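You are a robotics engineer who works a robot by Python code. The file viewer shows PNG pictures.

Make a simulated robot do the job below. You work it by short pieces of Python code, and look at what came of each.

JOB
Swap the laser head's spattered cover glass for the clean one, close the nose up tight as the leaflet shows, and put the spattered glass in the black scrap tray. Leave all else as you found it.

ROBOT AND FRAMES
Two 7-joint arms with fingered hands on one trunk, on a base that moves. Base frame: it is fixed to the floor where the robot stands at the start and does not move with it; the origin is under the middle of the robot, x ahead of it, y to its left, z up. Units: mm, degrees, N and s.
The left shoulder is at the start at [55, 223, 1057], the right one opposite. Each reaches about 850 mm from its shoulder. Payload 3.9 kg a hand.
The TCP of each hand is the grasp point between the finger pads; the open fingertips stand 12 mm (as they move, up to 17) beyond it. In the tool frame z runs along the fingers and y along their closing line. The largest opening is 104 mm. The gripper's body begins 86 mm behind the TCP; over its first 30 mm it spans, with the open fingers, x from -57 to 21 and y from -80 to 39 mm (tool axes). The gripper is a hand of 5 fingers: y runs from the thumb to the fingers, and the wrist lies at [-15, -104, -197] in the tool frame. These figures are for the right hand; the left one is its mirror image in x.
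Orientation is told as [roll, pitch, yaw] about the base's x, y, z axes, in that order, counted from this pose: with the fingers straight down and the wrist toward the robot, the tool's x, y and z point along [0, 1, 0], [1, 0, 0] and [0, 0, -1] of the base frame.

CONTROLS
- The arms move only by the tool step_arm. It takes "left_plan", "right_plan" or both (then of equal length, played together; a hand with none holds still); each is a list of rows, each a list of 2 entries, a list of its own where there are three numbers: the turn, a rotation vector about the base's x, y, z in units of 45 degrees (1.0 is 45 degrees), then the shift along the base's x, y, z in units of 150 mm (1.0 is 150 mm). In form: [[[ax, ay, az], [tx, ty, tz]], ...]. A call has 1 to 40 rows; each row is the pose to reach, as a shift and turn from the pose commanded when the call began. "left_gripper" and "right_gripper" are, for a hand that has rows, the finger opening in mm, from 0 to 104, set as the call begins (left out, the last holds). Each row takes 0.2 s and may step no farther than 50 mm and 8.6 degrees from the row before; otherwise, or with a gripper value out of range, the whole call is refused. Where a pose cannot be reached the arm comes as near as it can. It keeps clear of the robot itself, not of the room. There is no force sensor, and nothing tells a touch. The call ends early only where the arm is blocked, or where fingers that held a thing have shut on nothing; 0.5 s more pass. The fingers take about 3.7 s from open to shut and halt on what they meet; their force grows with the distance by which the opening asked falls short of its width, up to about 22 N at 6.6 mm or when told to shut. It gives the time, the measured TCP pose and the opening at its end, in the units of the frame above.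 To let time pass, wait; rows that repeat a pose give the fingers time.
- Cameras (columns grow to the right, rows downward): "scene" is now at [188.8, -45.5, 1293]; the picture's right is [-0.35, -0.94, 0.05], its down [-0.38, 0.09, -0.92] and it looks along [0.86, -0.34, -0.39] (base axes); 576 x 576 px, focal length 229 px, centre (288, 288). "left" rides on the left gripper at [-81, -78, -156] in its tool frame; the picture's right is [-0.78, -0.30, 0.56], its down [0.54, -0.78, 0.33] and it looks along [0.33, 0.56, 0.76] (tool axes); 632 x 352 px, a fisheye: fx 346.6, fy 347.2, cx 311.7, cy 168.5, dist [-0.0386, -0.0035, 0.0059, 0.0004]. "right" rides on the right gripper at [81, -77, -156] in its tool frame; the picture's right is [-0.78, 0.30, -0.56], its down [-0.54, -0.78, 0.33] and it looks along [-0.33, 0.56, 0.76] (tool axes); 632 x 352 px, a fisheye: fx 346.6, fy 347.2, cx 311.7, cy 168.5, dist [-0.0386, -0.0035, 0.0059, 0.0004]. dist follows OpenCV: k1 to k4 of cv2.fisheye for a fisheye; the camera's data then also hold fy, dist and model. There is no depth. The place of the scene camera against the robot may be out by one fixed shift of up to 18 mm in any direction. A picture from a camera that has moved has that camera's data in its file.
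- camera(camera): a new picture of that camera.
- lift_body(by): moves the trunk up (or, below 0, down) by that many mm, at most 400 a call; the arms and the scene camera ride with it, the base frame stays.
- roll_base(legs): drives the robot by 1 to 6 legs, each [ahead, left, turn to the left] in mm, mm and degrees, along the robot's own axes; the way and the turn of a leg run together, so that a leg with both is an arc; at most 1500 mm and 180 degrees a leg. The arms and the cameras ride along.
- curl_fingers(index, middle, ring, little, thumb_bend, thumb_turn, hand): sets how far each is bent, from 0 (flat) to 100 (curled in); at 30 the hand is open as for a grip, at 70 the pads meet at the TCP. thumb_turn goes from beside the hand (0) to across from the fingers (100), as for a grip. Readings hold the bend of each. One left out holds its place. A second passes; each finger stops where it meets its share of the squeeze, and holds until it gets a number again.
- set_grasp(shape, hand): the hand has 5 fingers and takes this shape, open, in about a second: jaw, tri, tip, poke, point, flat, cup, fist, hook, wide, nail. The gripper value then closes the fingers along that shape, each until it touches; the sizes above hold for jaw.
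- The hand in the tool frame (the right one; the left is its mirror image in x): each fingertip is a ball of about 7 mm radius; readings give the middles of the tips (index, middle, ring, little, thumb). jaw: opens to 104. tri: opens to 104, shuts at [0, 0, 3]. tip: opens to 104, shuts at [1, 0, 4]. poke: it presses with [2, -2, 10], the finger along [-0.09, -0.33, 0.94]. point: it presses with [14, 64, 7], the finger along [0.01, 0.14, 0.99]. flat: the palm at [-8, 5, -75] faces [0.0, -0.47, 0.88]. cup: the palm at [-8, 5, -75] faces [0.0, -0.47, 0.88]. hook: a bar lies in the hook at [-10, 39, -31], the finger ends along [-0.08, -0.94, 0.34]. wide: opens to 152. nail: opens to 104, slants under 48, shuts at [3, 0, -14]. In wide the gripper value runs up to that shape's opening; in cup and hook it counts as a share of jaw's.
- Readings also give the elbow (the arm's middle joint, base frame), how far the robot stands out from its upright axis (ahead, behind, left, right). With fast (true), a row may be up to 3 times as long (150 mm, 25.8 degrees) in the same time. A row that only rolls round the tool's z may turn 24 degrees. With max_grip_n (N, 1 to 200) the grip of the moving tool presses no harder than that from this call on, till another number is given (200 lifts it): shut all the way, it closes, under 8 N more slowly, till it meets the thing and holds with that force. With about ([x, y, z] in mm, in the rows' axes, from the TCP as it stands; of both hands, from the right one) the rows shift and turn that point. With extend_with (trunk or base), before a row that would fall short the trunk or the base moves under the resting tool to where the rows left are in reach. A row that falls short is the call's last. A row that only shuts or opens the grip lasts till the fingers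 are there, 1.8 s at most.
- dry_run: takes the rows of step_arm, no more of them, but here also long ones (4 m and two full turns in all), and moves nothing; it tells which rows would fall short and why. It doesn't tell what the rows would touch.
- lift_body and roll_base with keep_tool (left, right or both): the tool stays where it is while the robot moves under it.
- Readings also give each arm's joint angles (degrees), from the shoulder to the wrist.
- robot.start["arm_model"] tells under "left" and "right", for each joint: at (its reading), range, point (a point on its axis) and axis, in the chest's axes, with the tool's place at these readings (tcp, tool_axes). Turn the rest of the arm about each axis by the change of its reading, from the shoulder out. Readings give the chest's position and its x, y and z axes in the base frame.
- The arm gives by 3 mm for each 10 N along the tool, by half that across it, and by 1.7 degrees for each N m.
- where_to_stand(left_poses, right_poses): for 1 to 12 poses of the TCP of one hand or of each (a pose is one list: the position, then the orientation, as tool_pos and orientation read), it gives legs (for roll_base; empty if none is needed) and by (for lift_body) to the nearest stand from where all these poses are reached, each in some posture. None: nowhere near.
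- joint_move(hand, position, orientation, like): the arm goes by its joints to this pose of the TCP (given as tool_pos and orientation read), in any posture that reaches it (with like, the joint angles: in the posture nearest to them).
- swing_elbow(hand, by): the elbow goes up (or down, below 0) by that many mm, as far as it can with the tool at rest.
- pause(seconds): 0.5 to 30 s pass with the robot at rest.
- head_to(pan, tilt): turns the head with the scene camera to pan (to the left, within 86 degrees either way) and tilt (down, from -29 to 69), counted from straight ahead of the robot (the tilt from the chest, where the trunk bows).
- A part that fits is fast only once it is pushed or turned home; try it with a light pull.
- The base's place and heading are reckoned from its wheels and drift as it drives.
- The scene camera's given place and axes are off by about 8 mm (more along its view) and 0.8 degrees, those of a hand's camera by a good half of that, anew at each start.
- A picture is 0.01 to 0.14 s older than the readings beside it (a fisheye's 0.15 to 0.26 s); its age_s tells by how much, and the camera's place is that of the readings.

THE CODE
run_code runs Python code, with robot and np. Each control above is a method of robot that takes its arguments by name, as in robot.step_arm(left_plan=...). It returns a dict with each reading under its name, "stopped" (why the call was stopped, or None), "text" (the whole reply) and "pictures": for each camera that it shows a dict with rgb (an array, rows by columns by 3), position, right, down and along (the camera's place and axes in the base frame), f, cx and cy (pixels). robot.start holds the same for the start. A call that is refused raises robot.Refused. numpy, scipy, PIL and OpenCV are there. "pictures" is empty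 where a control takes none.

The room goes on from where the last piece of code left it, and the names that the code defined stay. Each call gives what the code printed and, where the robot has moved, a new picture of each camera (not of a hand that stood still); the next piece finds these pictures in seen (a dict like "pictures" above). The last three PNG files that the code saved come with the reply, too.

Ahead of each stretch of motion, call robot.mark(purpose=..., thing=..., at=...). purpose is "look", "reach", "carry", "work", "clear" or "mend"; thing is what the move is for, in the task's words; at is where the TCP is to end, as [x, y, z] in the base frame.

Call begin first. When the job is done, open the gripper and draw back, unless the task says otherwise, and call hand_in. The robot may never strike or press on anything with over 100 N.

Request:
begin()

```text
The code runs in /workdir/runs/start0.
t: 0.0
left_tool_pos: [503.5, -18.1, 1147.6]
left_orientation: [0.0, 0.1, 0.1]
left_finger_gap: 103.5
left_shape: jaw
left_bend: [30.0, 30.0, 30.0, 30.0, 30.0, 97.0]
left_fingertips: [[-6.4, 58.2, 2.9], [10.7, 59.2, 4.3], [27.9, 60.0, -0.2], [42.7, 57.3, -18.9], [1.3, -59.6, 2.7]]
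left_joint angles: [118.5, 7.3, -59.9, 82.3, 67.2, -113.6, 65.6]
left_elbow: [361.1, 245.5, 1172.4]
right_tool_pos: [313.1, -471.7, 1156.4]
right_orientation: [0.0, 0.0, 0.0]
right_finger_gap: 103.6
right_shape: jaw
right_bend: [30.0, 30.0, 30.0, 30.0, 30.0, 97.0]
right_fingertips: [[5.4, 58.3, 3.6], [-11.2, 58.6, 3.8], [-27.8, 59.2, -0.2], [-42.4, 56.8, -18.7], [-0.1, -58.5, 2.3]]
right_joint angles: [53.2, 119.4, -5.9, 102.5, 118.9, -85.9, 8.0]
right_elbow: [-39.2, -510.2, 1184.3]
trunk travel left (down, up): [-180.0, 211.0]
robot x, y, heading: [0.3, -2.7, 0.2]
stands out: [580.0, 422.0, 318.0, 581.0]
chest position: [15.9, -1.7, 1063.2]
chest axes: [[0.9872, 0.0003, -0.1593], [0.0, 1.0, 0.0021], [0.1593, -0.0021, 0.9872]]
head pan, tilt: [-20.7, 14.2]
at 0 s; pictures: scene, right, left
```

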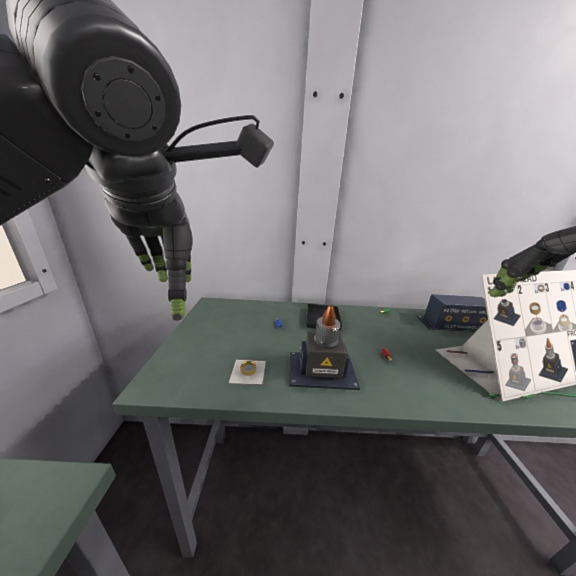

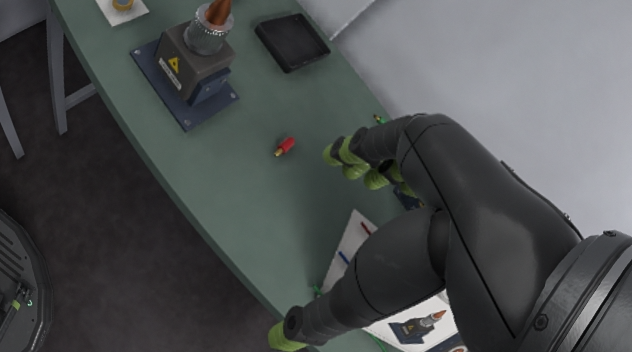

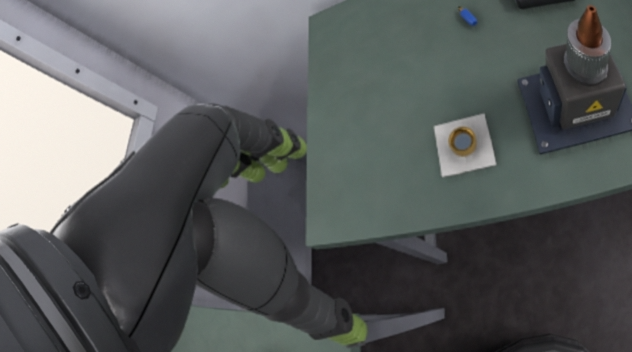

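```python
from PIL import Image
import cv2
print(robot.start.keys())
print(robot.start['arm_model'])
for k,p in robot.start['pictures'].items():
    print(k,{a:b for a,b in p.items() if a!='rgb'})
def crop(p,box,s,name):
    im=Image.fromarray(np.asarray(p['rgb']).astype(np.uint8)).crop(box)
    im=im.resize((im.width*s,im.height*s),Image.LANCZOS); im.save(name)
P=robot.start['pictures']
crop(P['scene'],(440,250,576,410),6,'a.png')
crop(P['scene'],(210,280,400,410),5,'b.png')
crop(P['left'],(420,0,632,190),5,'c.png')
```

```text
dict_keys(['stopped', 'text', 't', 'left_tool_pos', 'left_orientation', 'left_finger_gap', 'left_shape', 'left_bend', 'left_fingertips', 'left_joint angles', 'left_elbow', 'right_tool_pos', 'right_orientation', 'right_finger_gap', 'right_shape', 'right_bend', 'right_fingertips', 'right_joint angles', 'right_elbow', 'trunk travel left (down, up)', 'robot x, y, heading', 'stands out', 'chest position', 'chest axes', 'head pan, tilt', 'pictures', 'arm_model'])
{'left': {'at': [118.55, 7.29, -59.94, 82.33, 67.15, -113.59, 65.62], 'range': [[-66.0, 170.0], [-23.0, 147.0], [-147.0, 147.0], [2.0, 144.0], [-164.0, 164.0], [-115.0, 115.0], [-172.0, 172.0]], 'point': [[39.3, 155.8, 0.2], [39.3, 225.3, 0.1], [124.9, 237.8, 46.7], [321.8, 249.9, 165.3], [336.9, 174.2, 226.9], [331.6, 2.9, 340.7], [371.2, 2.8, 302.6]], 'axis': [[-0.0003, -1.0, 0.0021], [-0.4785, 0.002, 0.8781], [-0.871, -0.1277, -0.4744], [0.4698, -0.4985, -0.7285], [0.026, 0.8328, -0.553], [-0.6307, -0.4156, -0.6554], [-0.7212, 0.002, 0.6928]], 'slides': [False, False, False, False, False, False, False], 'tcp': [466.0, -12.6, 162.6], 'tool_axes': [[-0.0007, 1.0, -0.0036], [0.9873, 0.0012, 0.159], [0.159, -0.0035, -0.9873]]}, 'right': {'at': [53.2, 119.41, -5.91, 102.5, 118.93, -85.88, 7.97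], 'range': [[-66.0, 170.0], [-23.0, 147.0], [-147.0, 147.0], [2.0, 144.0], [-164.0, 164.0], [-115.0, 115.0], [-172.0, 172.0]], 'point': [[39.2, -151.3, 0.8], [39.1, -220.8, 1.0], [0.4, -306.4, 30.0], [-76.5, -507.0, 112.7], [-10.0, -510.6, 185.7], [141.5, -481.7, 321.8], [181.1, -481.9, 283.7]], 'axis': [[-0.0003, -1.0, 0.0021], [-0.5984, -0.0015, -0.8012], [-0.3937, -0.8704, 0.2956], [-0.6324, 0.4898, 0.6001], [0.7366, 0.1403, 0.6617], [0.096, -0.99, 0.1031], [0.7208, -0.0023, -0.6932]], 'slides': [False, False, False, False, False, False, False], 'tcp': [275.8, -467.3, 143.5], 'tool_axes': [[0.0002, 1.0, -0.0032], [0.9874, 0.0003, 0.1585], [0.1585, -0.0032, -0.9874]]}}
scene {'position': array([ 188.8,  -45.5, 1293. ]), 'right': array([-0.3491, -0.9355,  0.0544]), 'down': array([-0.3816,  0.0889, -0.9201]), 'along': array([ 0.8559, -0.3419, -0.388 ]), 'f': 229.3, 'cx': 288.0, 'cy': 288.0, 'age_s': 0.042}
right {'position': array([ 235.7, -392.1, 1314.2]), 'right': array([ 0.2968, -0.7767,  0.5556]), 'down': array([-0.7771, -0.5346, -0.3322]), 'along': array([ 0.555 , -0.3332, -0.7622]), 'f': 346.6, 'cx': 311.7, 'cy': 168.5, 'fy': 347.2, 'dist': array([-0.0386, -0.0035,  0.0059,  0.0004]), 'model': 'fisheye', 'age_s': 0.237}
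left {'position': array([ 426.1,  -99.4, 1303.9]), 'right': array([-0.2969, -0.7753, -0.5575]), 'down': array([-0.7777,  0.5351, -0.33  ]), 'along': array([ 0.5542,  0.3356, -0.7618]), 'f': 346.6, 'cx': 311.7, 'cy': 168.5, 'fy': 347.2, 'dist': array([-0.0386, -0.0035,  0.0059,  0.0004]), 'model': 'fisheye', 'age_s': 0.198}
at 0 s; pictures: a.png, b.png, c.png
```

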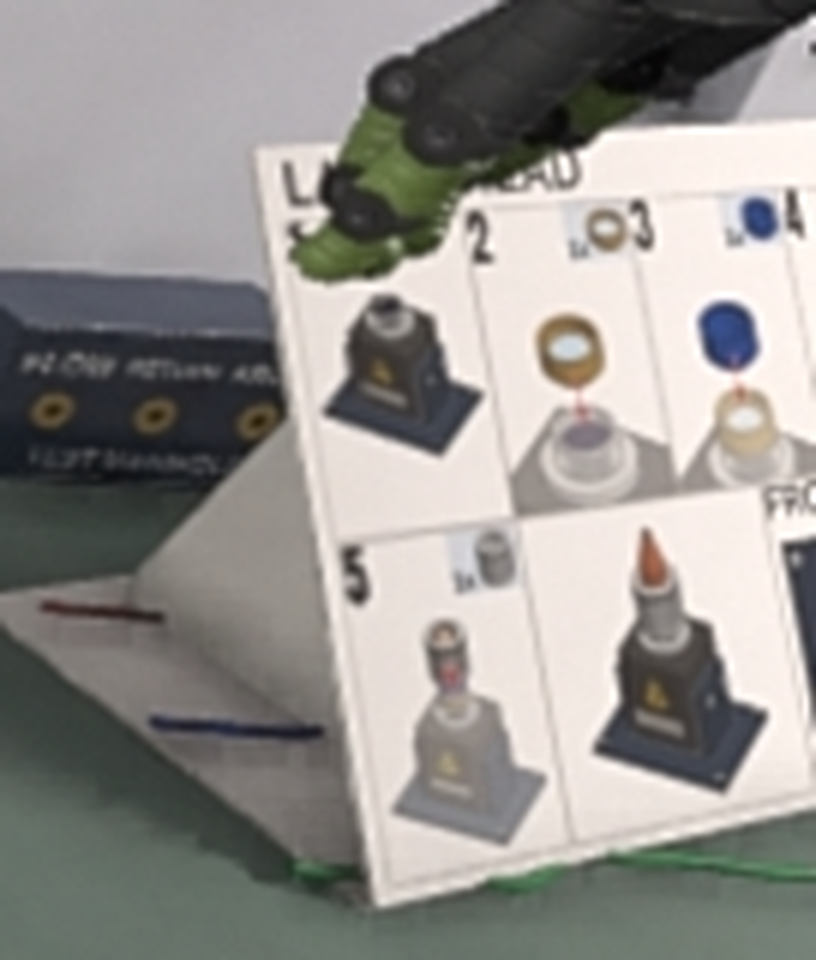

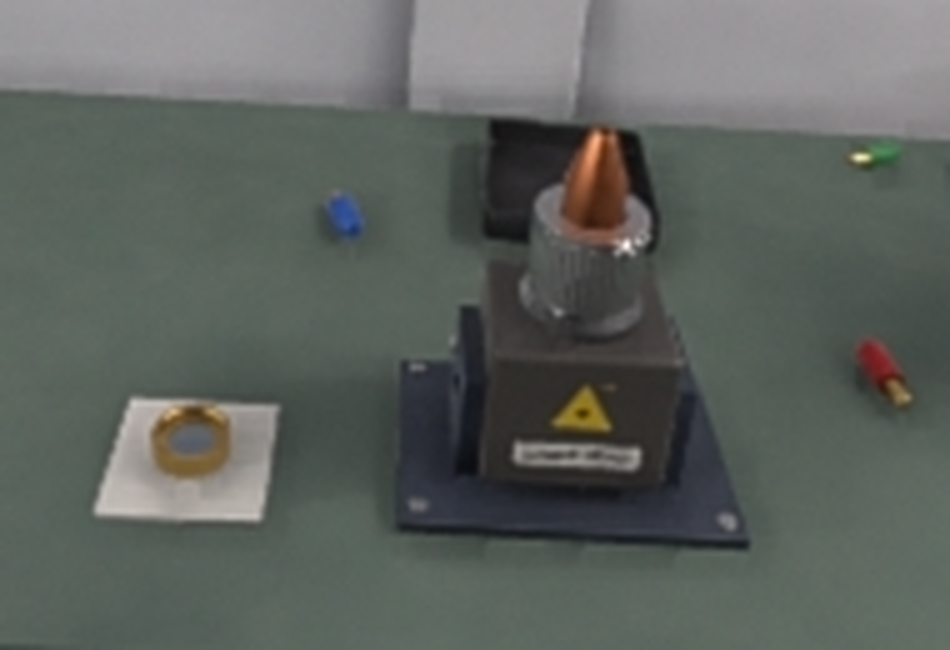

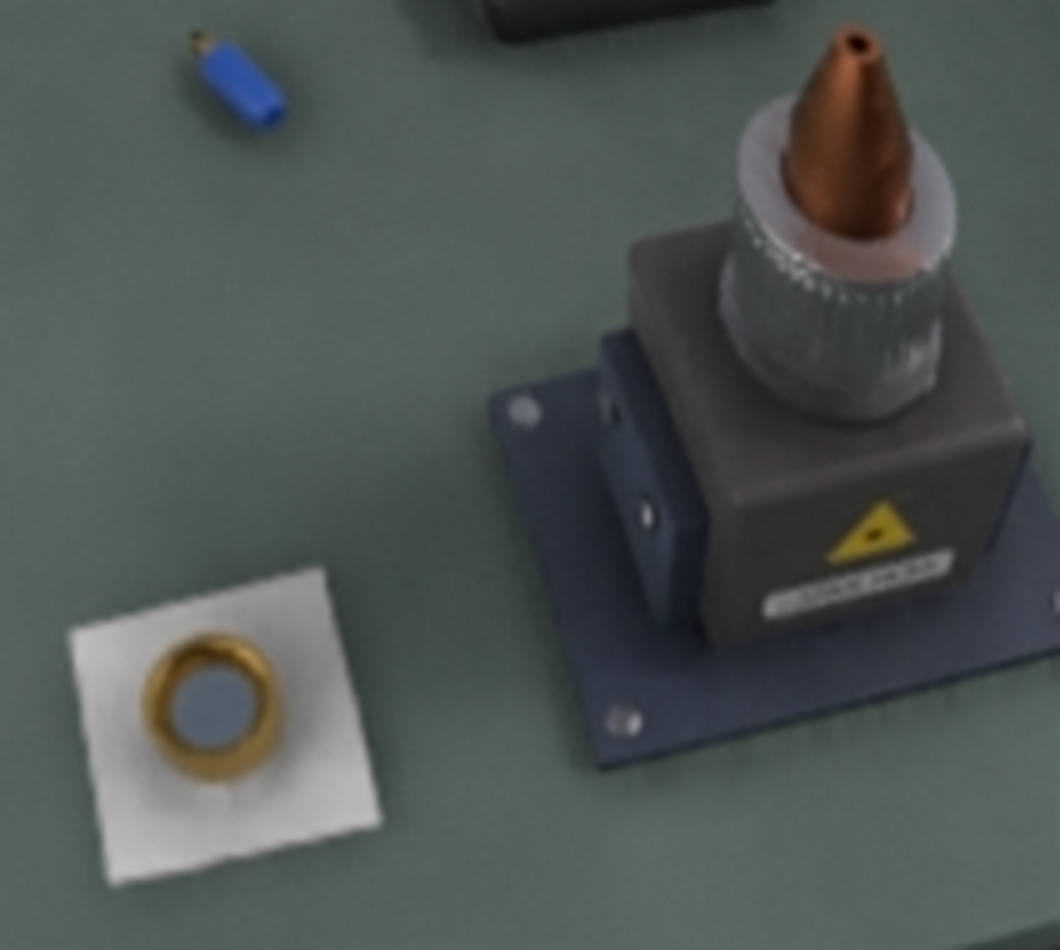

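```python
from scipy.spatial.transform import Rotation as Rot
np.set_printoptions(precision=2,suppress=True)
def ray(p,u,v):
    if p.get('model')=='fisheye':
        K=np.array([[p['f'],0,p['cx']],[0,p['fy'],p['cy']],[0,0,1.]])
        x,y=cv2.fisheye.undistortPoints(np.array([[[u,v]]],float),K,np.array(p['dist'],float))[0,0]
    else:
        x=(u-p['cx'])/p['f']; y=(v-p['cy'])/p['f']
    d=np.array(p['along'])+x*np.array(p['right'])+y*np.array(p['down'])
    return np.array(p['position'],float),d/np.linalg.norm(d)
def proj(p,X):
    X=np.atleast_2d(np.array(X,float))-np.array(p['position'])
    c=np.stack([X@p['right'],X@p['down'],X@p['along']],1)
    if p.get('model')=='fisheye':
        r=np.hypot(c[:,0],c[:,1]); th=np.arctan2(r,c[:,2]); k=p['dist']
        td=th*(1+k[0]*th**2+k[1]*th**4+k[2]*th**6+k[3]*th**8)
        return np.stack([p['cx']+p['f']*td*c[:,0]/r,p['cy']+p['fy']*td*c[:,1]/r],1)
    return np.stack([p['cx']+p['f']*c[:,0]/c[:,2],p['cy']+p['f']*c[:,1]/c[:,2]],1)
def tri(*obs):
    A=np.zeros((3,3));b=np.zeros(3);R=[]
    for p,u,v in obs:
        o,d=ray(p,u,v);M=np.eye(3)-np.outer(d,d);A+=M;b+=M@o;R.append((o,M))
    X=np.linalg.solve(A,b)
    return X,[round(float(np.linalg.norm(M@(X-o))),1) for o,M in R]
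def onz(p,u,v,z):
    o,d=ray(p,u,v);return o+d*(z-o[2])/d[2]
S0,L0,R0=P['scene'],P['left'],P['right']
print('tip',tri((S0,210+602/5-.5,280+128/5-.5),(L0,420+856/5-.5,42/5-.5)))
print('plate FL',tri((S0,210+397/5-.5,280+525/5-.5),(L0,420+600/5-.5,765/5-.5),(R0,130,53)))
print('plate FR',tri((S0,210+748/5-.5,280+540/5-.5),(R0,186,131)))
print('plate BL',tri((S0,210+401/5-.5,280+362/5-.5),(L0,420+490/5-.5,398/5-.5)))
print('tissue FL',tri((S0,210+95/5-.5,280+515/5-.5),(L0,420+110/5-.5,885/5-.5)))
print('tissue FR',tri((S0,210+263/5-.5,280+520/5-.5),(L0,420+381/5-.5,823/5-.5),(R0,109,27)))
print('tissue BR',tri((S0,210+280/5-.5,280+405/5-.5),(L0,420+323/5-.5,568/5-.5),(R0,149,11)))
print('glass',tri((S0,210+191/5-.5,280+428/5-.5),(L0,420+211/5-.5,697/5-.5)))
print('red',tri((S0,210+878/5-.5,280+360/5-.5),(R0,287,145)))
crop(R0,(90,0,350,170),4,'a.png')
robot.mark(purpose='look',thing='leaflet',at=[313,-472,1156])
r=robot.head_to(pan=-58,tilt=24)
print(r['text'])
S1=r['pictures']['scene']
crop(S1,(200,200,440,400),5,'b.png')
```

```text
tip (array([ 568.3 , -295.16, 1070.22]), [2.0, 2.0])
plate FL (array([ 566.02, -218.63,  854.24]), [11.8, 3.2, 10.1])
plate FR (array([ 503.94, -377.5 ,  859.74]), [10.0, 10.0])
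plate BL (array([ 653.08, -246.99,  892.72]), [0.1, 0.1])
tissue FL (array([605.23, -79.97, 880.25]), [1.5, 1.5])
tissue FR (array([ 584.01, -155.38,  859.58]), [11.2, 1.6, 11.8])
tissue BR (array([ 660.  , -185.03,  859.41]), [11.0, 2.7, 9.5])
glass (array([ 623.04, -128.44,  903.54]), [1.7, 1.7])
red (array([ 585.95, -529.75,  868.05]), [11.8, 11.8])
t: 1.4
left_tool_pos: [503.6, -18.1, 1147.7]
left_orientation: [0.1, 0.1, 0.1]
left_finger_gap: 103.5
left_shape: jaw
left_bend: [30.0, 30.0, 30.0, 30.0, 30.0, 97.0]
left_fingertips: [[-6.4, 58.2, 2.9], [10.7, 59.2, 4.3], [27.9, 60.0, -0.2], [42.7, 57.3, -18.9], [1.3, -59.6, 2.7]]
left_joint angles: [118.6, 7.3, -60.0, 82.2, 67.2, -113.6, 65.5]
left_elbow: [361.1, 245.5, 1172.4]
right_tool_pos: [313.3, -471.6, 1156.0]
right_orientation: [0.0, 0.0, 0.0]
right_finger_gap: 103.6
right_shape: jaw
right_bend: [30.0, 30.0, 30.0, 30.0, 30.0, 97.0]
right_fingertips: [[5.4, 58.3, 3.6], [-11.2, 58.6, 3.8], [-27.8, 59.2, -0.2], [-42.4, 56.8, -18.7], [-0.1, -58.5, 2.3]]
right_joint angles: [53.2, 119.4, -5.9, 102.5, 118.9, -85.9, 8.0]
right_elbow: [-38.4, -510.6, 1185.1]
trunk travel left (down, up): [-180.0, 211.0]
robot x, y, heading: [0.3, -2.7, 0.2]
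stands out: [580.0, 422.0, 318.0, 582.0]
chest position: [15.9, -1.8, 1063.2]
chest axes: [[0.9872, 0.0003, -0.1592], [0.0, 1.0, 0.0021], [0.1592, -0.0021, 0.9872]]
head pan, tilt: [-57.9, 24.0]
Traceback (most recent call last):
  File "code2", line 42, in <module>
    S1=r['pictures']['scene']
       ~~~~~~~~~~~~~^^^^^^^^^
KeyError: 'scene'
at 1 s; pictures: scene, a.png
```

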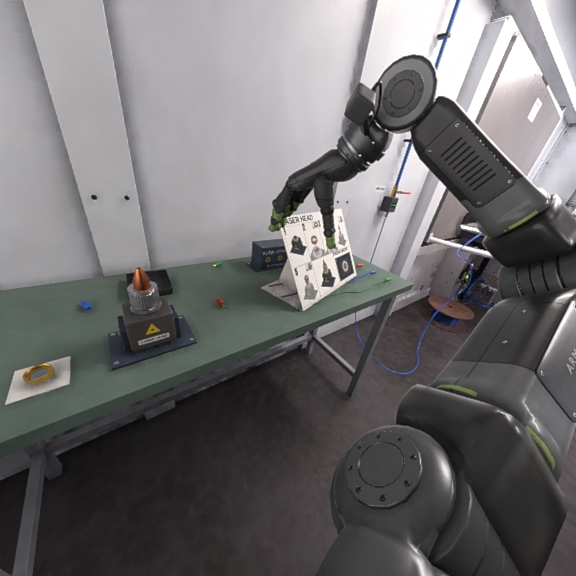

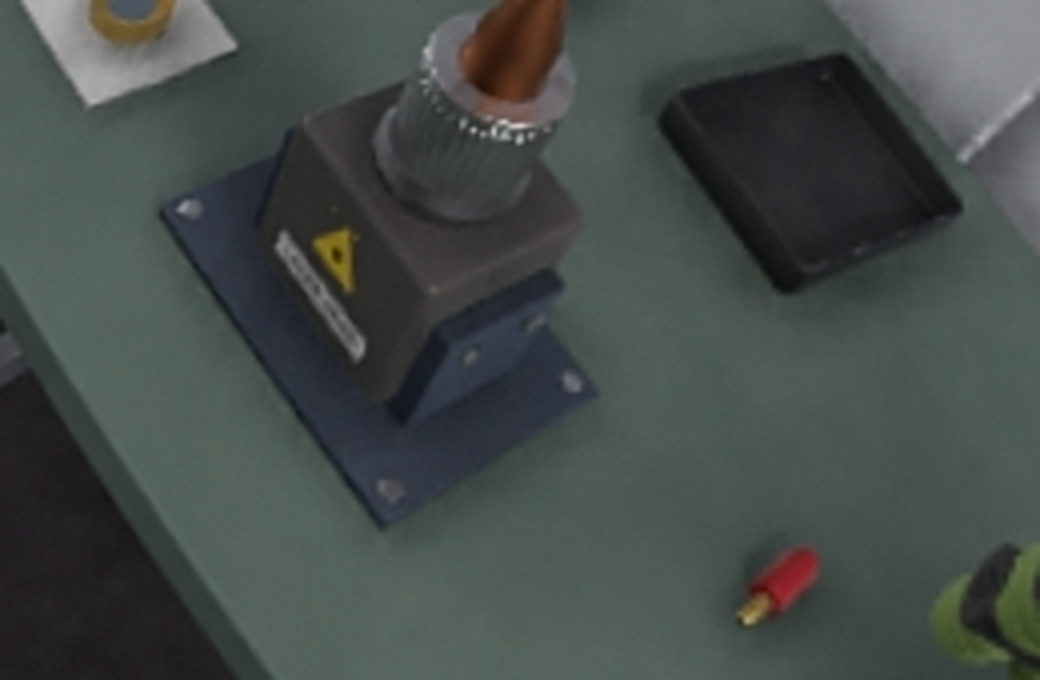

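```python
def snap(cam,n=6):
    acc=None
    for i in range(n):
        r=robot.camera(camera=cam); p=r['pictures'][cam]
        a=np.asarray(p['rgb']).astype(float)
        acc=a if acc is None else acc+a
    q=dict(p); q['rgb']=np.clip(acc/n+.5,0,255).astype(np.uint8); q['cam']=cam; q['r']={k:v for k,v in r.items() if k!='pictures'}
    return q
S1=snap('scene'); R1=snap('right'); L1=snap('left')
print(S1['r'])
print({a:b for a,b in S1.items() if a not in('rgb','r')})
crop(S1,(255,195,375,315),9,'a.png')
crop(R1,(300,190,500,352),5,'b.png')
crop(S1,(0,240,240,420),5,'c.png')
```

```text
{'stopped': None, 'text': 'taken', 'taken': ''}
{'position': array([ 135.8, -103.1, 1280.8]), 'right': array([-0.84, -0.53,  0.13]), 'down': array([-0.36,  0.35, -0.87]), 'along': array([ 0.41, -0.77, -0.48]), 'f': 229.3, 'cx': 288.0, 'cy': 288.0, 'age_s': 0.032, 'cam': 'scene'}
at 1 s; pictures: a.png, b.png, c.png
```

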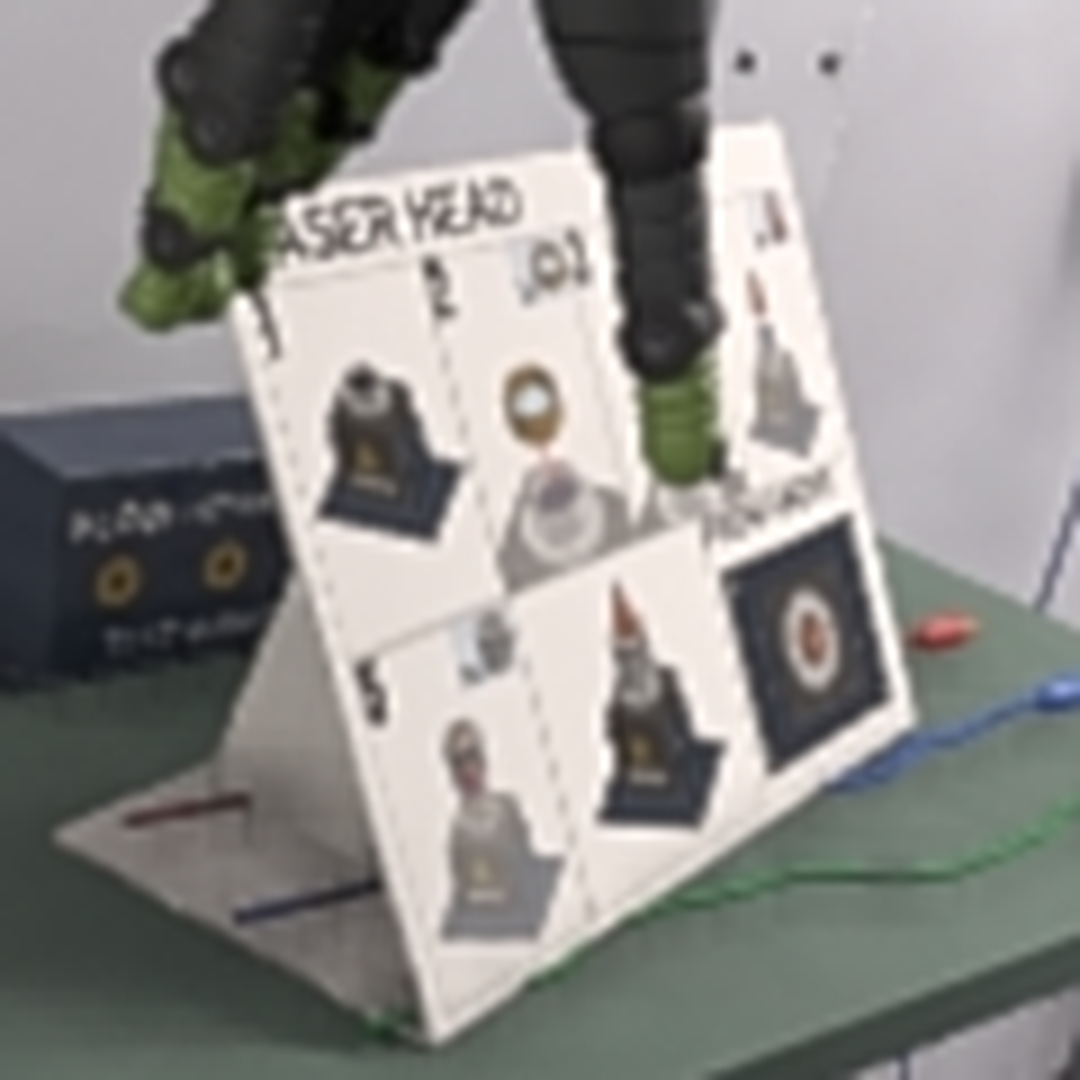

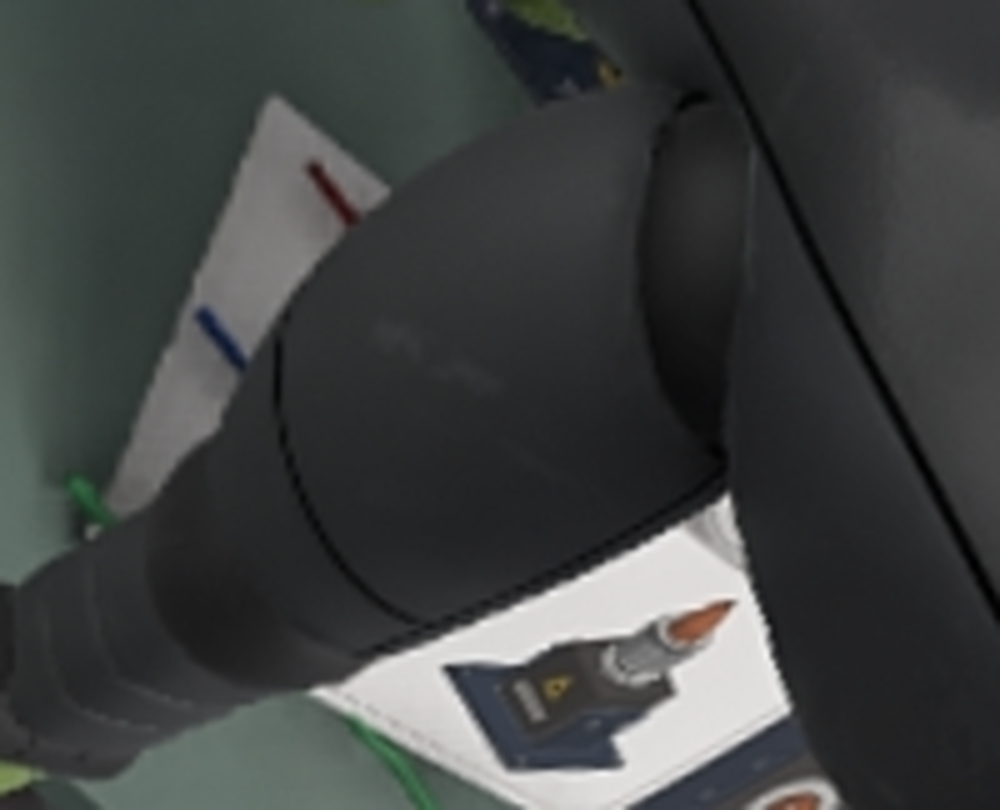

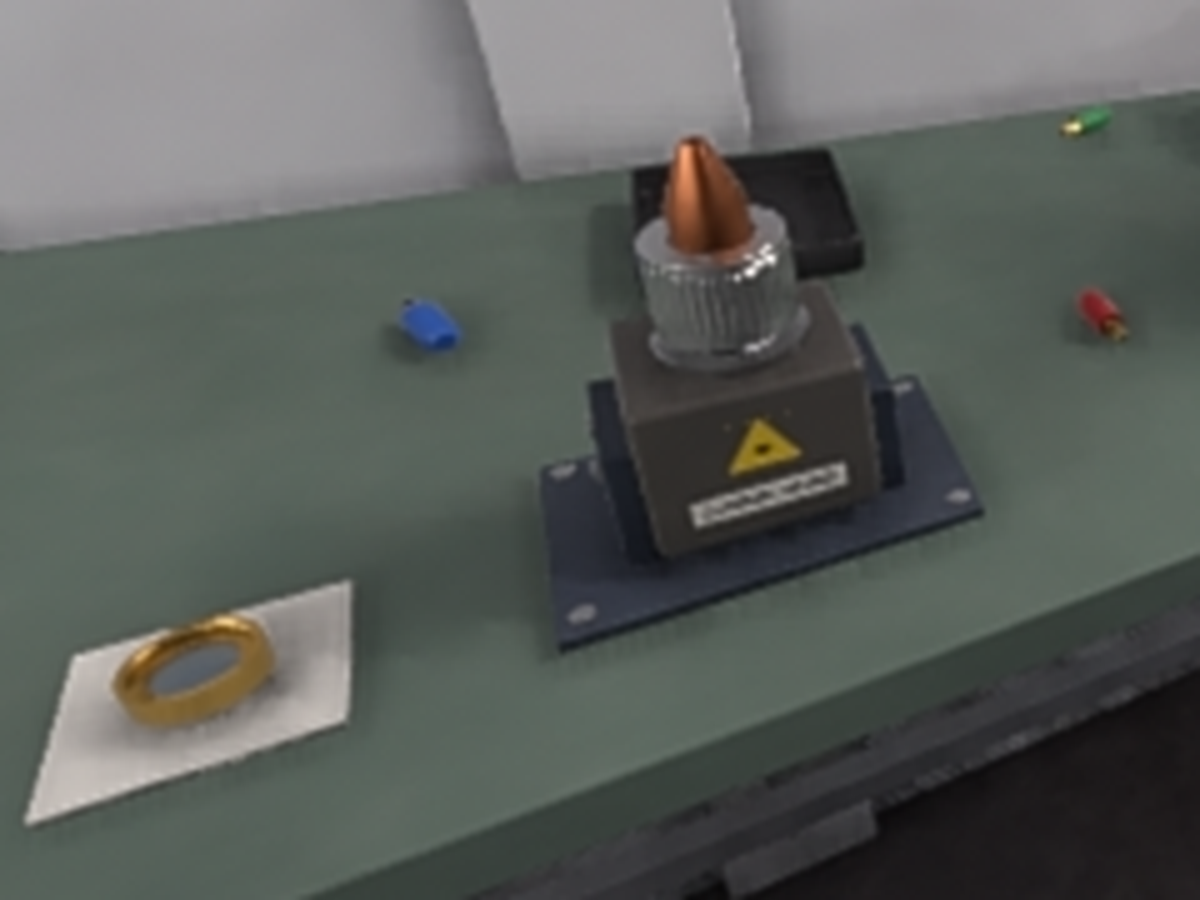

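```python
from PIL import ImageDraw
def zoom(p,box,s,name=None,pts=None,curves=None,grid=10,gamma=1.0):
    a=np.asarray(p['rgb']).astype(float)
    a=(255*(a/255)**gamma).astype(np.uint8)
    im=Image.fromarray(a).crop(box)
    im=im.resize((im.width*s,im.height*s),Image.BICUBIC)
    d=ImageDraw.Draw(im)
    T=lambda u,v:((u-box[0]+.5)*s,(v-box[1]+.5)*s)
    if grid:
        for u in range(-(-box[0]//grid)*grid,box[2],grid):
            x,_=T(u,0); d.line([(x,0),(x,8)],fill=(255,255,0)); d.text((x+2,8),str(u),fill=(255,255,0))
        for v in range(-(-box[1]//grid)*grid,box[3],grid):
            _,y=T(0,v); d.line([(0,y),(8,y)],fill=(255,255,0)); d.text((10,y-5),str(v),fill=(255,255,0))
    if pts is not None:
        for u,v in pts:
            x,y=T(u,v); d.line([(x-5,y),(x+5,y)],fill=(255,0,0)); d.line([(x,y-5),(x,y+5)],fill=(255,0,0))
    if curves is not None:
        cols=[(255,0,0),(0,255,255),(255,0,255),(255,255,0),(0,255,0),(255,128,0)]
        for i,c in enumerate(curves):
            for u,v in c:
                x,y=T(u,v); d.ellipse([x-1,y-1,x+1,y+1],fill=cols[i%6])
    if name: im.save(name)
    return im
zoom(L1,(420,0,632,190),6,'a.png',gamma=.8)
zoom(R1,(90,0,400,200),4,'b.png',gamma=.8)
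zoom(S0,(220,290,400,400),7,'c.png',gamma=.8)
```

```text
at 1 s; pictures: a.png, b.png, c.png
```

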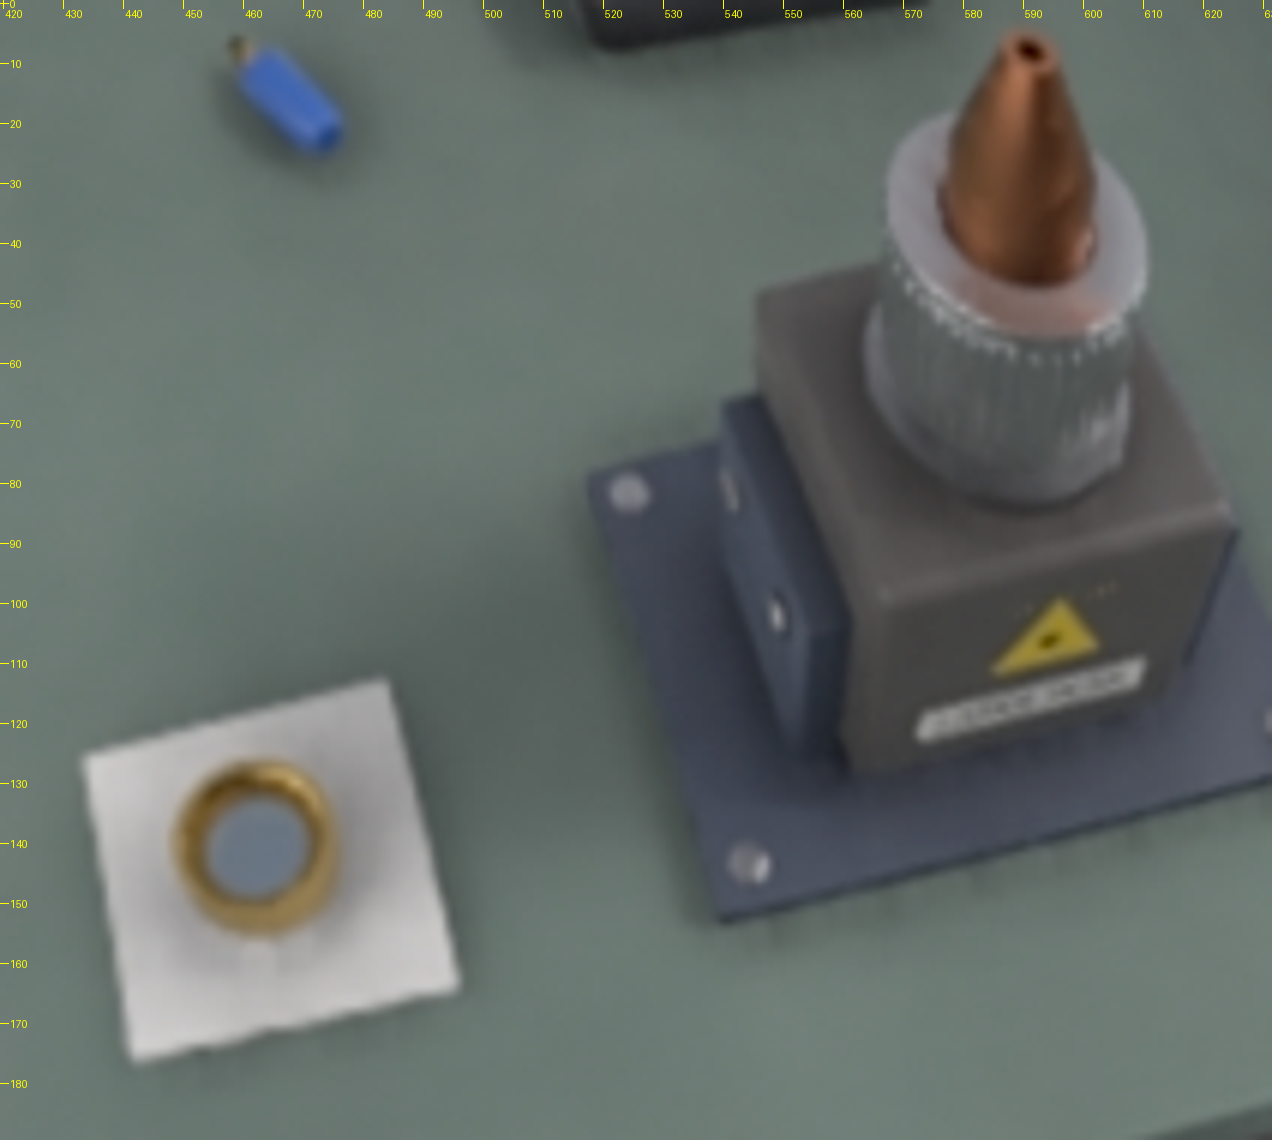

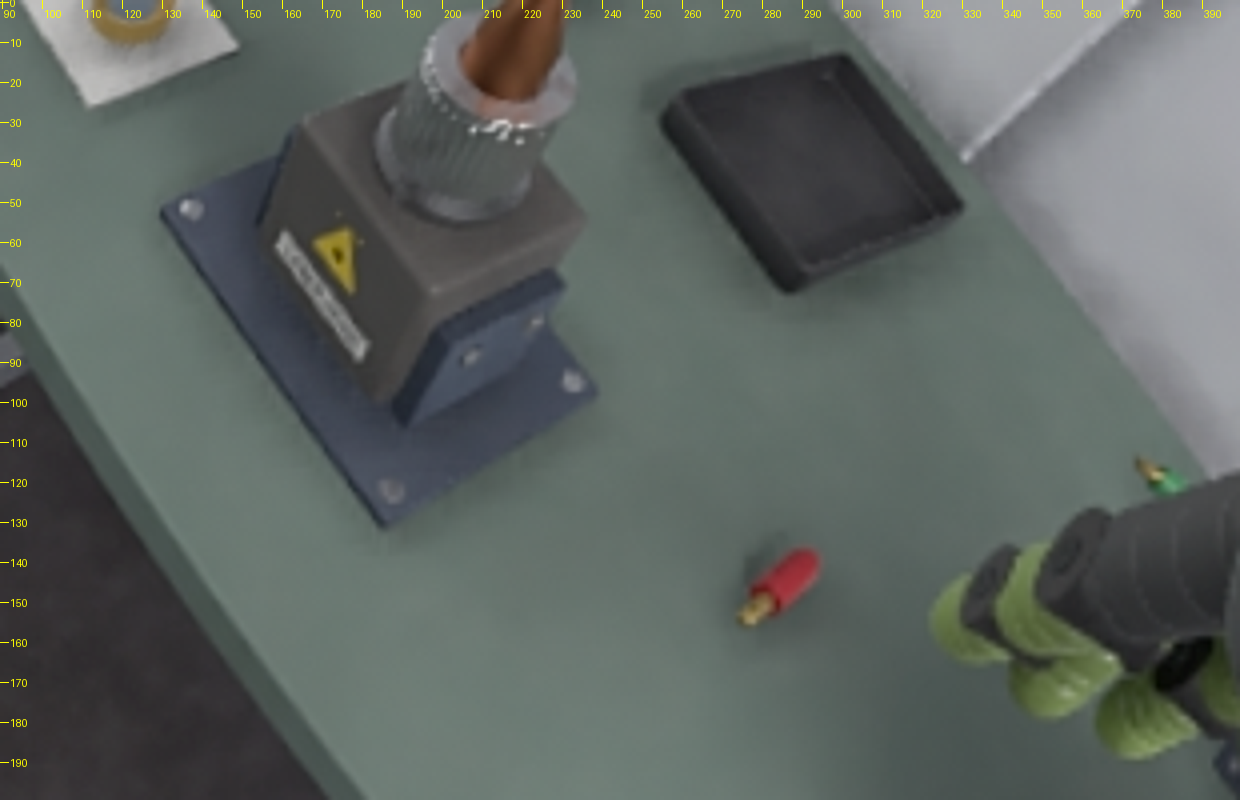

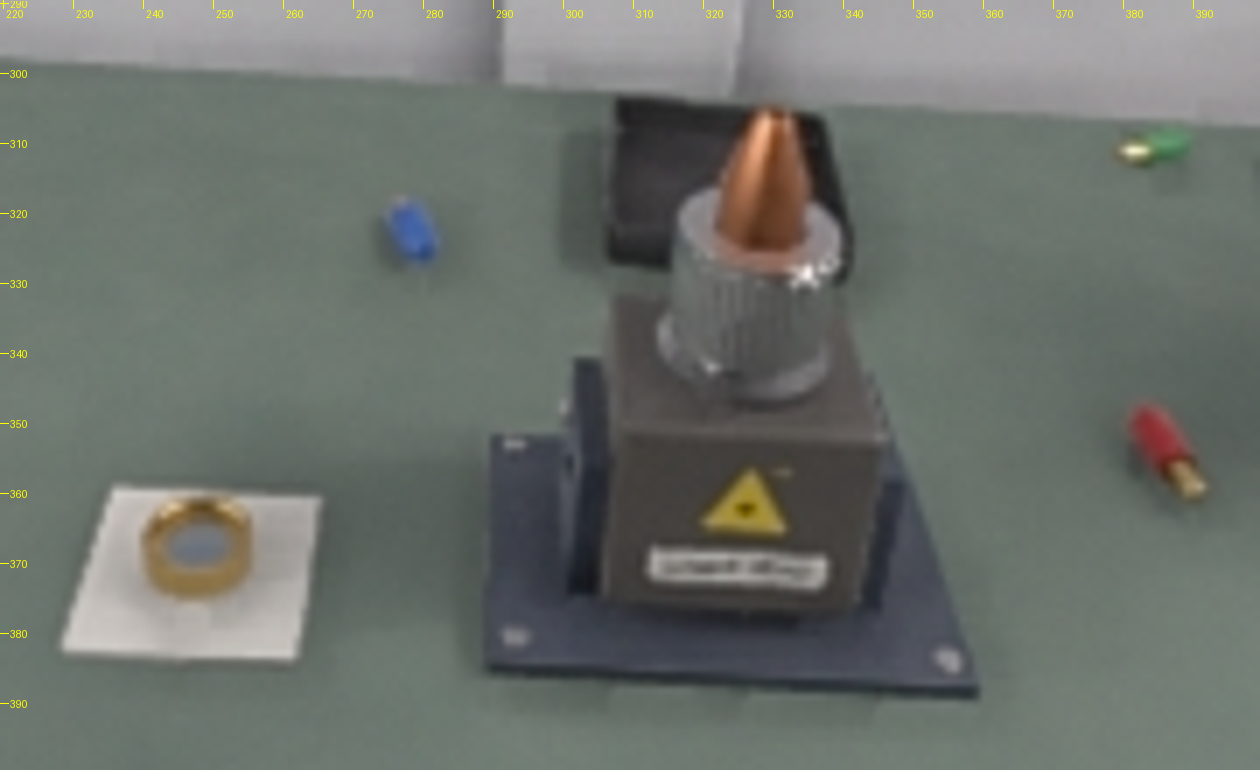

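```python
from scipy.optimize import least_squares
R00=np.array([[0,1,0],[1,0,0],[0,0,-1.]]).T
def Rtool(o): return Rot.from_euler('xyz',o,degrees=True).as_matrix()@R00
def ori(R): return Rot.from_matrix(R@R00.T).as_euler('xyz',degrees=True)
S0=dict(S0);S0['cam']='scene'
OBS=[]
def add(p,box0,s,d,sig=.5):
    for k,(x,y) in d.items(): OBS.append((p,k,box0[0]+x/s-.5,box0[1]+y/s-.5,sig))
add(L1,(420,0),6,dict(tip=(1029,50),bBL=(629,493),bFL=(749,863),dot=(1050,639),tBL=(82,756),tBR=(387,678),tFR=(461,989),tFL=(132,1063),blue=(290,98)))
add(R1,(90,0),4,dict(bFL=(191,208),bFR=(391,490),bBR=(573,381),dot=(339,255),tFR=(89,107),tBR=(239,47),red=(748,616),green=(1150,472)))
add(S0,(220,290),7,dict(tip=(775,112),bBL=(514,443),bFL=(515,636),bFR=(948,659),dot=(745,509),tBL=(113,486),tBR=(323,497),tFR=(297,659),tFL=(61,652),blue=(411,230),red=(1193,487),green=(1135,153)))
add(S1,(0,240),5,dict(tip=(692,141),bBL=(563,470),bFL=(582,613),bFR=(959,496),bBR=(902,386),dot=(764,449),tBL=(74,655),tBR=(353,579),tFR=(347,721),tFL=(25,826),blue=(430,324),red=(1119,332),green=(1072,128)))
CAL={c:np.zeros(9) for c in('scene','left','right')}
def cor(p,cal=None):
    e=(cal or CAL)[p['cam']]
    A=np.stack([p['right'],p['down'],p['along']],1); U,_,Vt=np.linalg.svd(A); A=U@Vt
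    B=A@Rot.from_rotvec(np.radians(e[:3])).as_matrix()
    q=dict(p); q['position']=np.array(p['position'])+A@e[3:6]+e[6:9]; q['right'],q['down'],q['along']=B.T
    return q
KNOWN=[]
def BA(verbose=True):
    global CAL,PT
    names=sorted({o[1] for o in OBS}); names=[n for n in names if sum(o[1]==n for o in OBS)>1]
    X0=[tri(*[(cor(o[0]),o[2],o[3]) for o in OBS if o[1]==n])[0] for n in names]
    cams=['scene','left','right']
    pri={'scene':np.array([.6,.6,.6,5,5,8,8,8,8]),'left':np.array([.4,.4,.4,3,3,4,1,1,1]),'right':np.array([.4,.4,.4,3,3,4,.01,.01,.01])}
    def un(x): return {c:x[9*i:9*i+9] for i,c in enumerate(cams)},dict(zip(names,x[27:].reshape(-1,3)))
    def f(x,show=False):
        cal,pt=un(x);r=[];cache={}
        for p,n,u,v,s in OBS:
            if n not in pt: continue
            if id(p) not in cache: cache[id(p)]=cor(p,cal)
            e=proj(cache[id(p)],pt[n])[0]-[u,v]; r+=list(e/s)
            if show and np.abs(e).max()>2*s: print('res',p['cam'],n,e)
        for p,X,u,v,s in KNOWN:
            e=proj(cor(p,cal),X)[0]-[u,v]; r+=list(e/s)
            if show: print('known',p['cam'],e)
        for c in cams: r+=list(cal[c]/pri[c])
        for g in(['bBL','bFL','bFR','bBR'],['tBL','tBR','tFR','tFL']):
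            z=np.array([pt[n][2] for n in g]); r+=list((z-z.mean())/.2)
        return np.array(r)
    s=least_squares(f,np.concatenate([CAL[c] for c in cams]+X0),loss='soft_l1',f_scale=2)
    CAL,PT=un(s.x)
    if verbose:
        f(s.x,True); sd=np.sqrt(np.diag(np.linalg.inv(s.jac.T@s.jac))); print('cost',s.cost,len(s.fun))
        for i,c in enumerate(cams): print(c,CAL[c],sd[9*i:9*i+6])
        for i,n in enumerate(names): print(n,PT[n],sd[27+3*i:30+3*i])
BA()
st=r
def tips(st,h): return np.array(st[h+'_tool_pos'])+np.array(st[h+'_fingertips'])@Rtool(st[h+'_orientation']).T
def ball(p,X,rad=7,n=30):
    d=X-p['position'];d/=np.linalg.norm(d);a=np.cross(d,[.3,.2,1]);a/=np.linalg.norm(a);b=np.cross(d,a)
    t=np.linspace(0,2*np.pi,n)[:,None]
    return proj(p,X+rad*(np.cos(t)*a+np.sin(t)*b))
q=cor(R1);zoom(q,(240,110,440,352),4,'a.png',curves=[ball(q,X) for X in tips(st,'right')])
q=cor(L1);zoom(q,(200,110,400,352),4,'b.png',curves=[ball(q,X) for X in tips(st,'left')])
q=cor(S1);i1=zoom(q,(260,190,350,270),6,curves=[ball(q,X) for X in tips(st,'right')])
q=cor(S0);i2=zoom(q,(120,245,210,325),6,curves=[ball(q,X) for X in tips(st,'left')])
def side(ims,name):
    im=Image.new('RGB',(sum(i.width for i in ims),max(i.height for i in ims)));x=0
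    for i in ims: im.paste(i,(x,0));x+=i.width
    im.save(name)
side([i1,i2],'c.png')
```

```text
cost 5.812410654658378 119
scene [-0.73  0.1   0.15  4.1   1.38  6.13 -7.67  1.11 -2.57] [0.24 0.3  0.15 2.81 4.24 2.91]
left [-0.11  0.26 -0.26  0.57 -0.56 -1.33 -0.02 -0.11  0.05] [0.3  0.35 0.31 2.74 2.62 3.41]
right [ 0.23  0.17  0.22 -0.35 -1.32  0.72  0.    0.   -0.  ] [0.32 0.31 0.26 2.72 2.86 3.23]
bBL [ 661.6  -268.44  858.19] [6.7  3.39 7.74]
bBR [ 605.36 -408.73  858.18] [6.14 4.29 7.75]
bFL [ 567.89 -231.97  858.18] [5.34 3.11 7.74]
bFR [ 512.02 -372.41  858.19] [4.78 3.75 7.74]
blue [ 829.97 -281.56  855.72] [10.86  4.29  8.89]
dot [ 549.89 -306.41  909.79] [5.01 3.24 6.88]
green [ 784.4  -692.45  863.13] [12.7  10.81 10.2 ]
red [ 555.51 -521.54  859.93] [6.1  5.88 8.49]
tBL [ 691.41 -112.58  851.88] [7.26 3.69 8.04]
tBR [ 661.29 -187.51  851.9 ] [6.79 3.31 8.04]
tFL [614.82 -82.89 851.88] [6.06 3.78 8.04]
tFR [ 585.46 -158.42  851.89] [5.66 3.25 8.04]
tip [ 585.14 -319.18 1042.74] [5.07 3.69 5.37]
at 1 s; pictures: a.png, b.png, c.png
```

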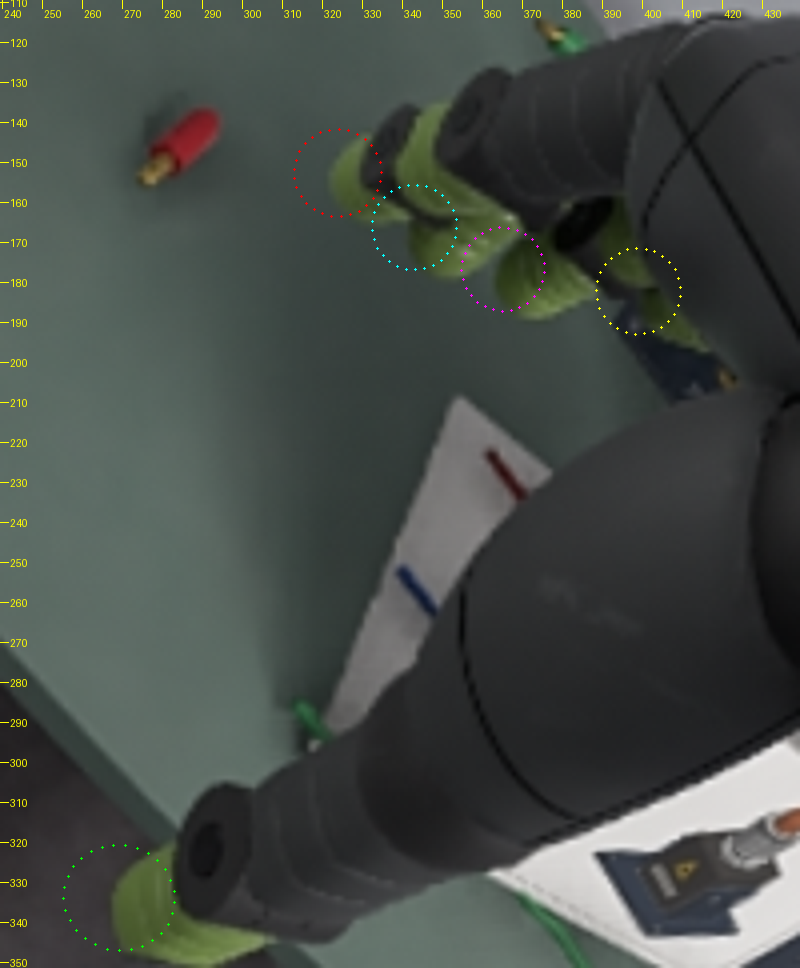

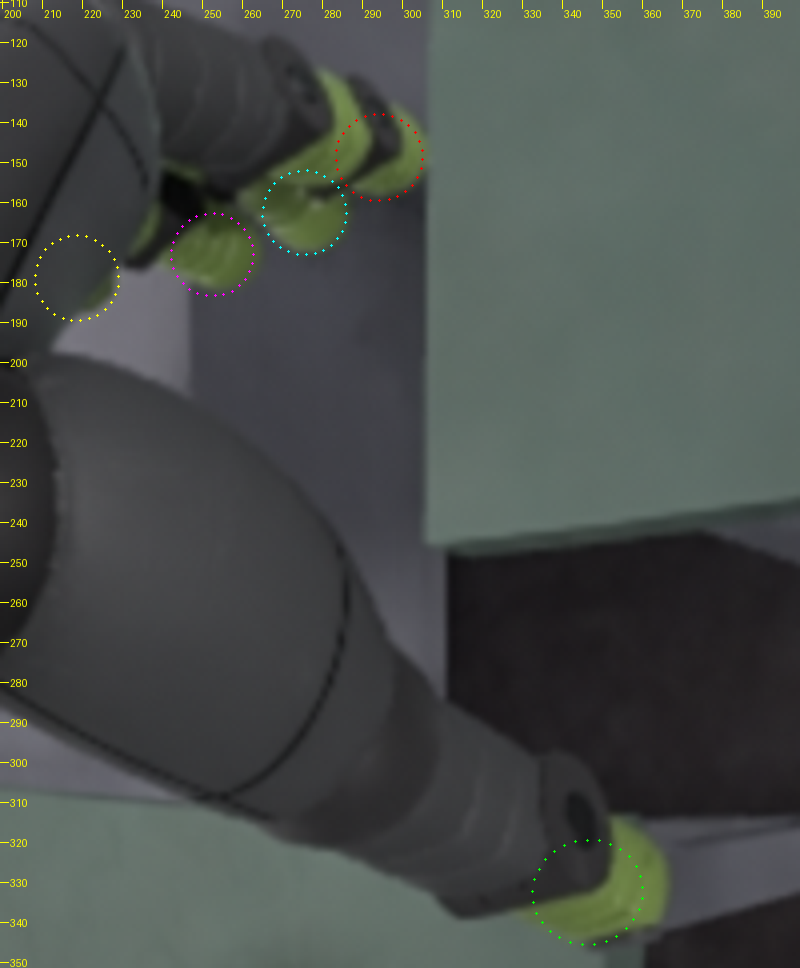

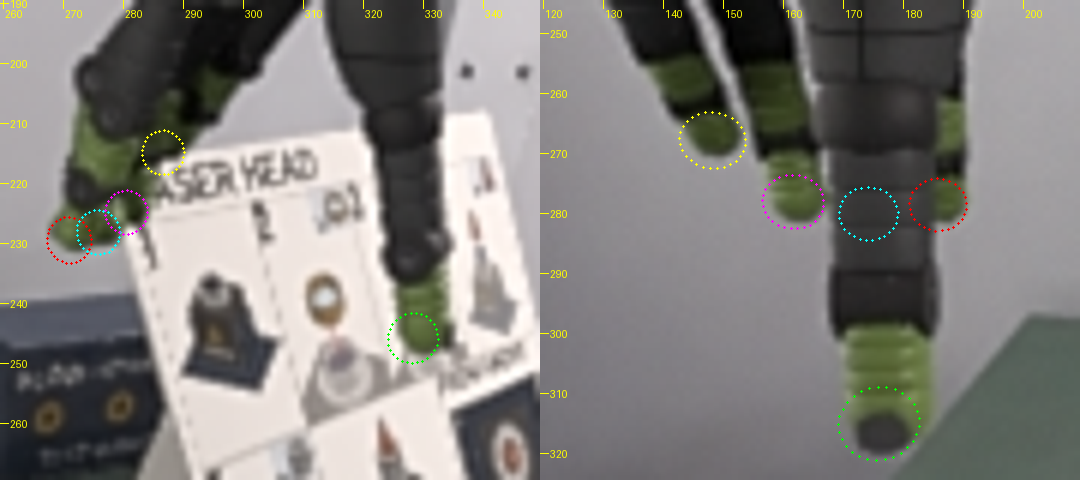

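```python
tr,tl=tips(st,'right'),tips(st,'left')
KNOWN=[(R1,tr[0],332.5,154.5,1.2),(R1,tr[1],352.5,167.8,1.2),(R1,tr[2],374,178.3,1.2),(R1,tr[4],281.5,335.5,2.5),
(L1,tl[0],295,147,1.2),(L1,tl[1],276,161.5,1.2),(L1,tl[2],253,171.5,1.2),(L1,tl[4],351,329,2.5),
(S1,tr[0],270.5,228,1),(S1,tr[4],329.5,245,1),(S0,tl[2],162.5,277,1),(S0,tl[4],177.5,314.5,1)]
BA()
def circ(c,rad,z=None,n=48):
    t=np.linspace(0,2*np.pi,n,endpoint=False)
    return np.stack([c[0]+rad*np.cos(t),c[1]+rad*np.sin(t),np.full(n,c[2] if z is None else z)],1)
C=np.mean([PT[k] for k in('bBL','bFL','bFR','bBR')],0);ZT=PT['tBL'][2];print(C,ZT)
def show(ps,cs,name,half=45,s=6,at=None,gamma=.8):
    ims=[]
    for p in ps:
        q=cor(p);u,v=proj(q,np.mean(np.concatenate(cs),0) if at is None else at)[0].astype(int)
        ims.append(zoom(q,(u-half,v-half,u+half,v+half),s,curves=[proj(q,c) for c in cs],gamma=gamma))
    side(ims,name)
cs=[circ(C,25,ZT+145),circ(C,28,ZT+100),circ(C,14,ZT+145),circ(C,4,PT['tip'][2])]
show([L1,R1],cs,'a.png',s=7);show([S0,S1],cs,'b.png',half=35,s=9)
q=cor(R1)
for uv in[(259,22),(301,13),(330,51),(289,66)]: print('tray',onz(q,*uv,ZT+18))
for uv in[(113,404),(202,297),(575,426)]: print('table',onz(cor(S0),*uv,ZT))
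print('leaflet',tri((cor(S0),502,400.5),(cor(S1),303,311)),onz(cor(S1),303,311,ZT),onz(cor(S1),356.5,275,ZT),onz(cor(S1),261,287,ZT))
```

```text
known right [ 0.38 -0.23]
known right [-0.68 -0.03]
known right [-0.21 -0.13]
known right [-0.54  0.92]
known left [-0.05 -0.15]
known left [ 0.29 -0.6 ]
known left [0.21 0.08]
known left [-2.13  1.57]
known scene [1.17 0.58]
known scene [-0.59 -0.19]
known scene [0.02 0.38]
known scene [-0.13 -0.28]
cost 10.371978330308032 143
scene [-0.87  0.18  0.2   4.59  1.85  5.9  -6.41  3.29 -2.92] [0.2  0.23 0.12 2.25 4.19 2.23]
left [-0.3   0.33  0.14 -0.14 -0.02 -0.9  -0.02 -0.01  0.05] [0.28 0.26 0.21 1.43 1.42 1.77]
right [ 0.19  0.1   0.35 -5.84 -2.49  0.99  0.    0.   -0.  ] [0.23 0.26 0.16 1.16 1.07 1.88]
bBL [ 656.1  -264.83  860.72] [3.11 1.51 2.75]
bBR [ 600.07 -403.51  860.71] [2.89 1.83 2.75]
bFL [ 563.67 -228.62  860.71] [2.44 1.22 2.74]
bFR [ 507.99 -367.49  860.72] [2.27 1.59 2.74]
blue [ 821.16 -277.72  858.99] [6.62 2.6  5.08]
dot [ 545.78 -302.42  911.71] [2.25 1.34 2.41]
green [ 775.86 -683.73  865.49] [8.24 6.17 6.01]
red [ 550.29 -514.7   862.72] [3.22 2.49 3.69]
tBL [ 686.53 -110.62  854.22] [3.34 1.26 2.99]
tBR [ 656.35 -184.78  854.25] [3.14 1.27 2.99]
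tFL [610.91 -80.98 854.22] [2.76 1.13 2.99]
tFR [ 581.47 -155.8   854.24] [2.61 1.1  2.99]
tip [ 581.58 -315.82 1043.03] [2.4  1.7  2.09]
[ 581.96 -316.11  860.72] 854.2244462042074
tray [ 780.39 -362.26  872.22]
tray [ 895.87 -421.29  872.22]
tray [ 846.52 -521.18  872.22]
tray [ 726.01 -460.44  872.22]
table [624.51 151.73 854.22]
table [1097.9   -38.22  854.22]
table [ 268.18 -757.29  854.22]
leaflet (array([ 357.78, -667.06,  859.79]), [1.7, 1.7]) [ 359.52 -671.95  854.22] [  310.47 -1090.85   854.22] [ 549.32 -696.62  854.22]
at 1 s; pictures: a.png, b.png
```

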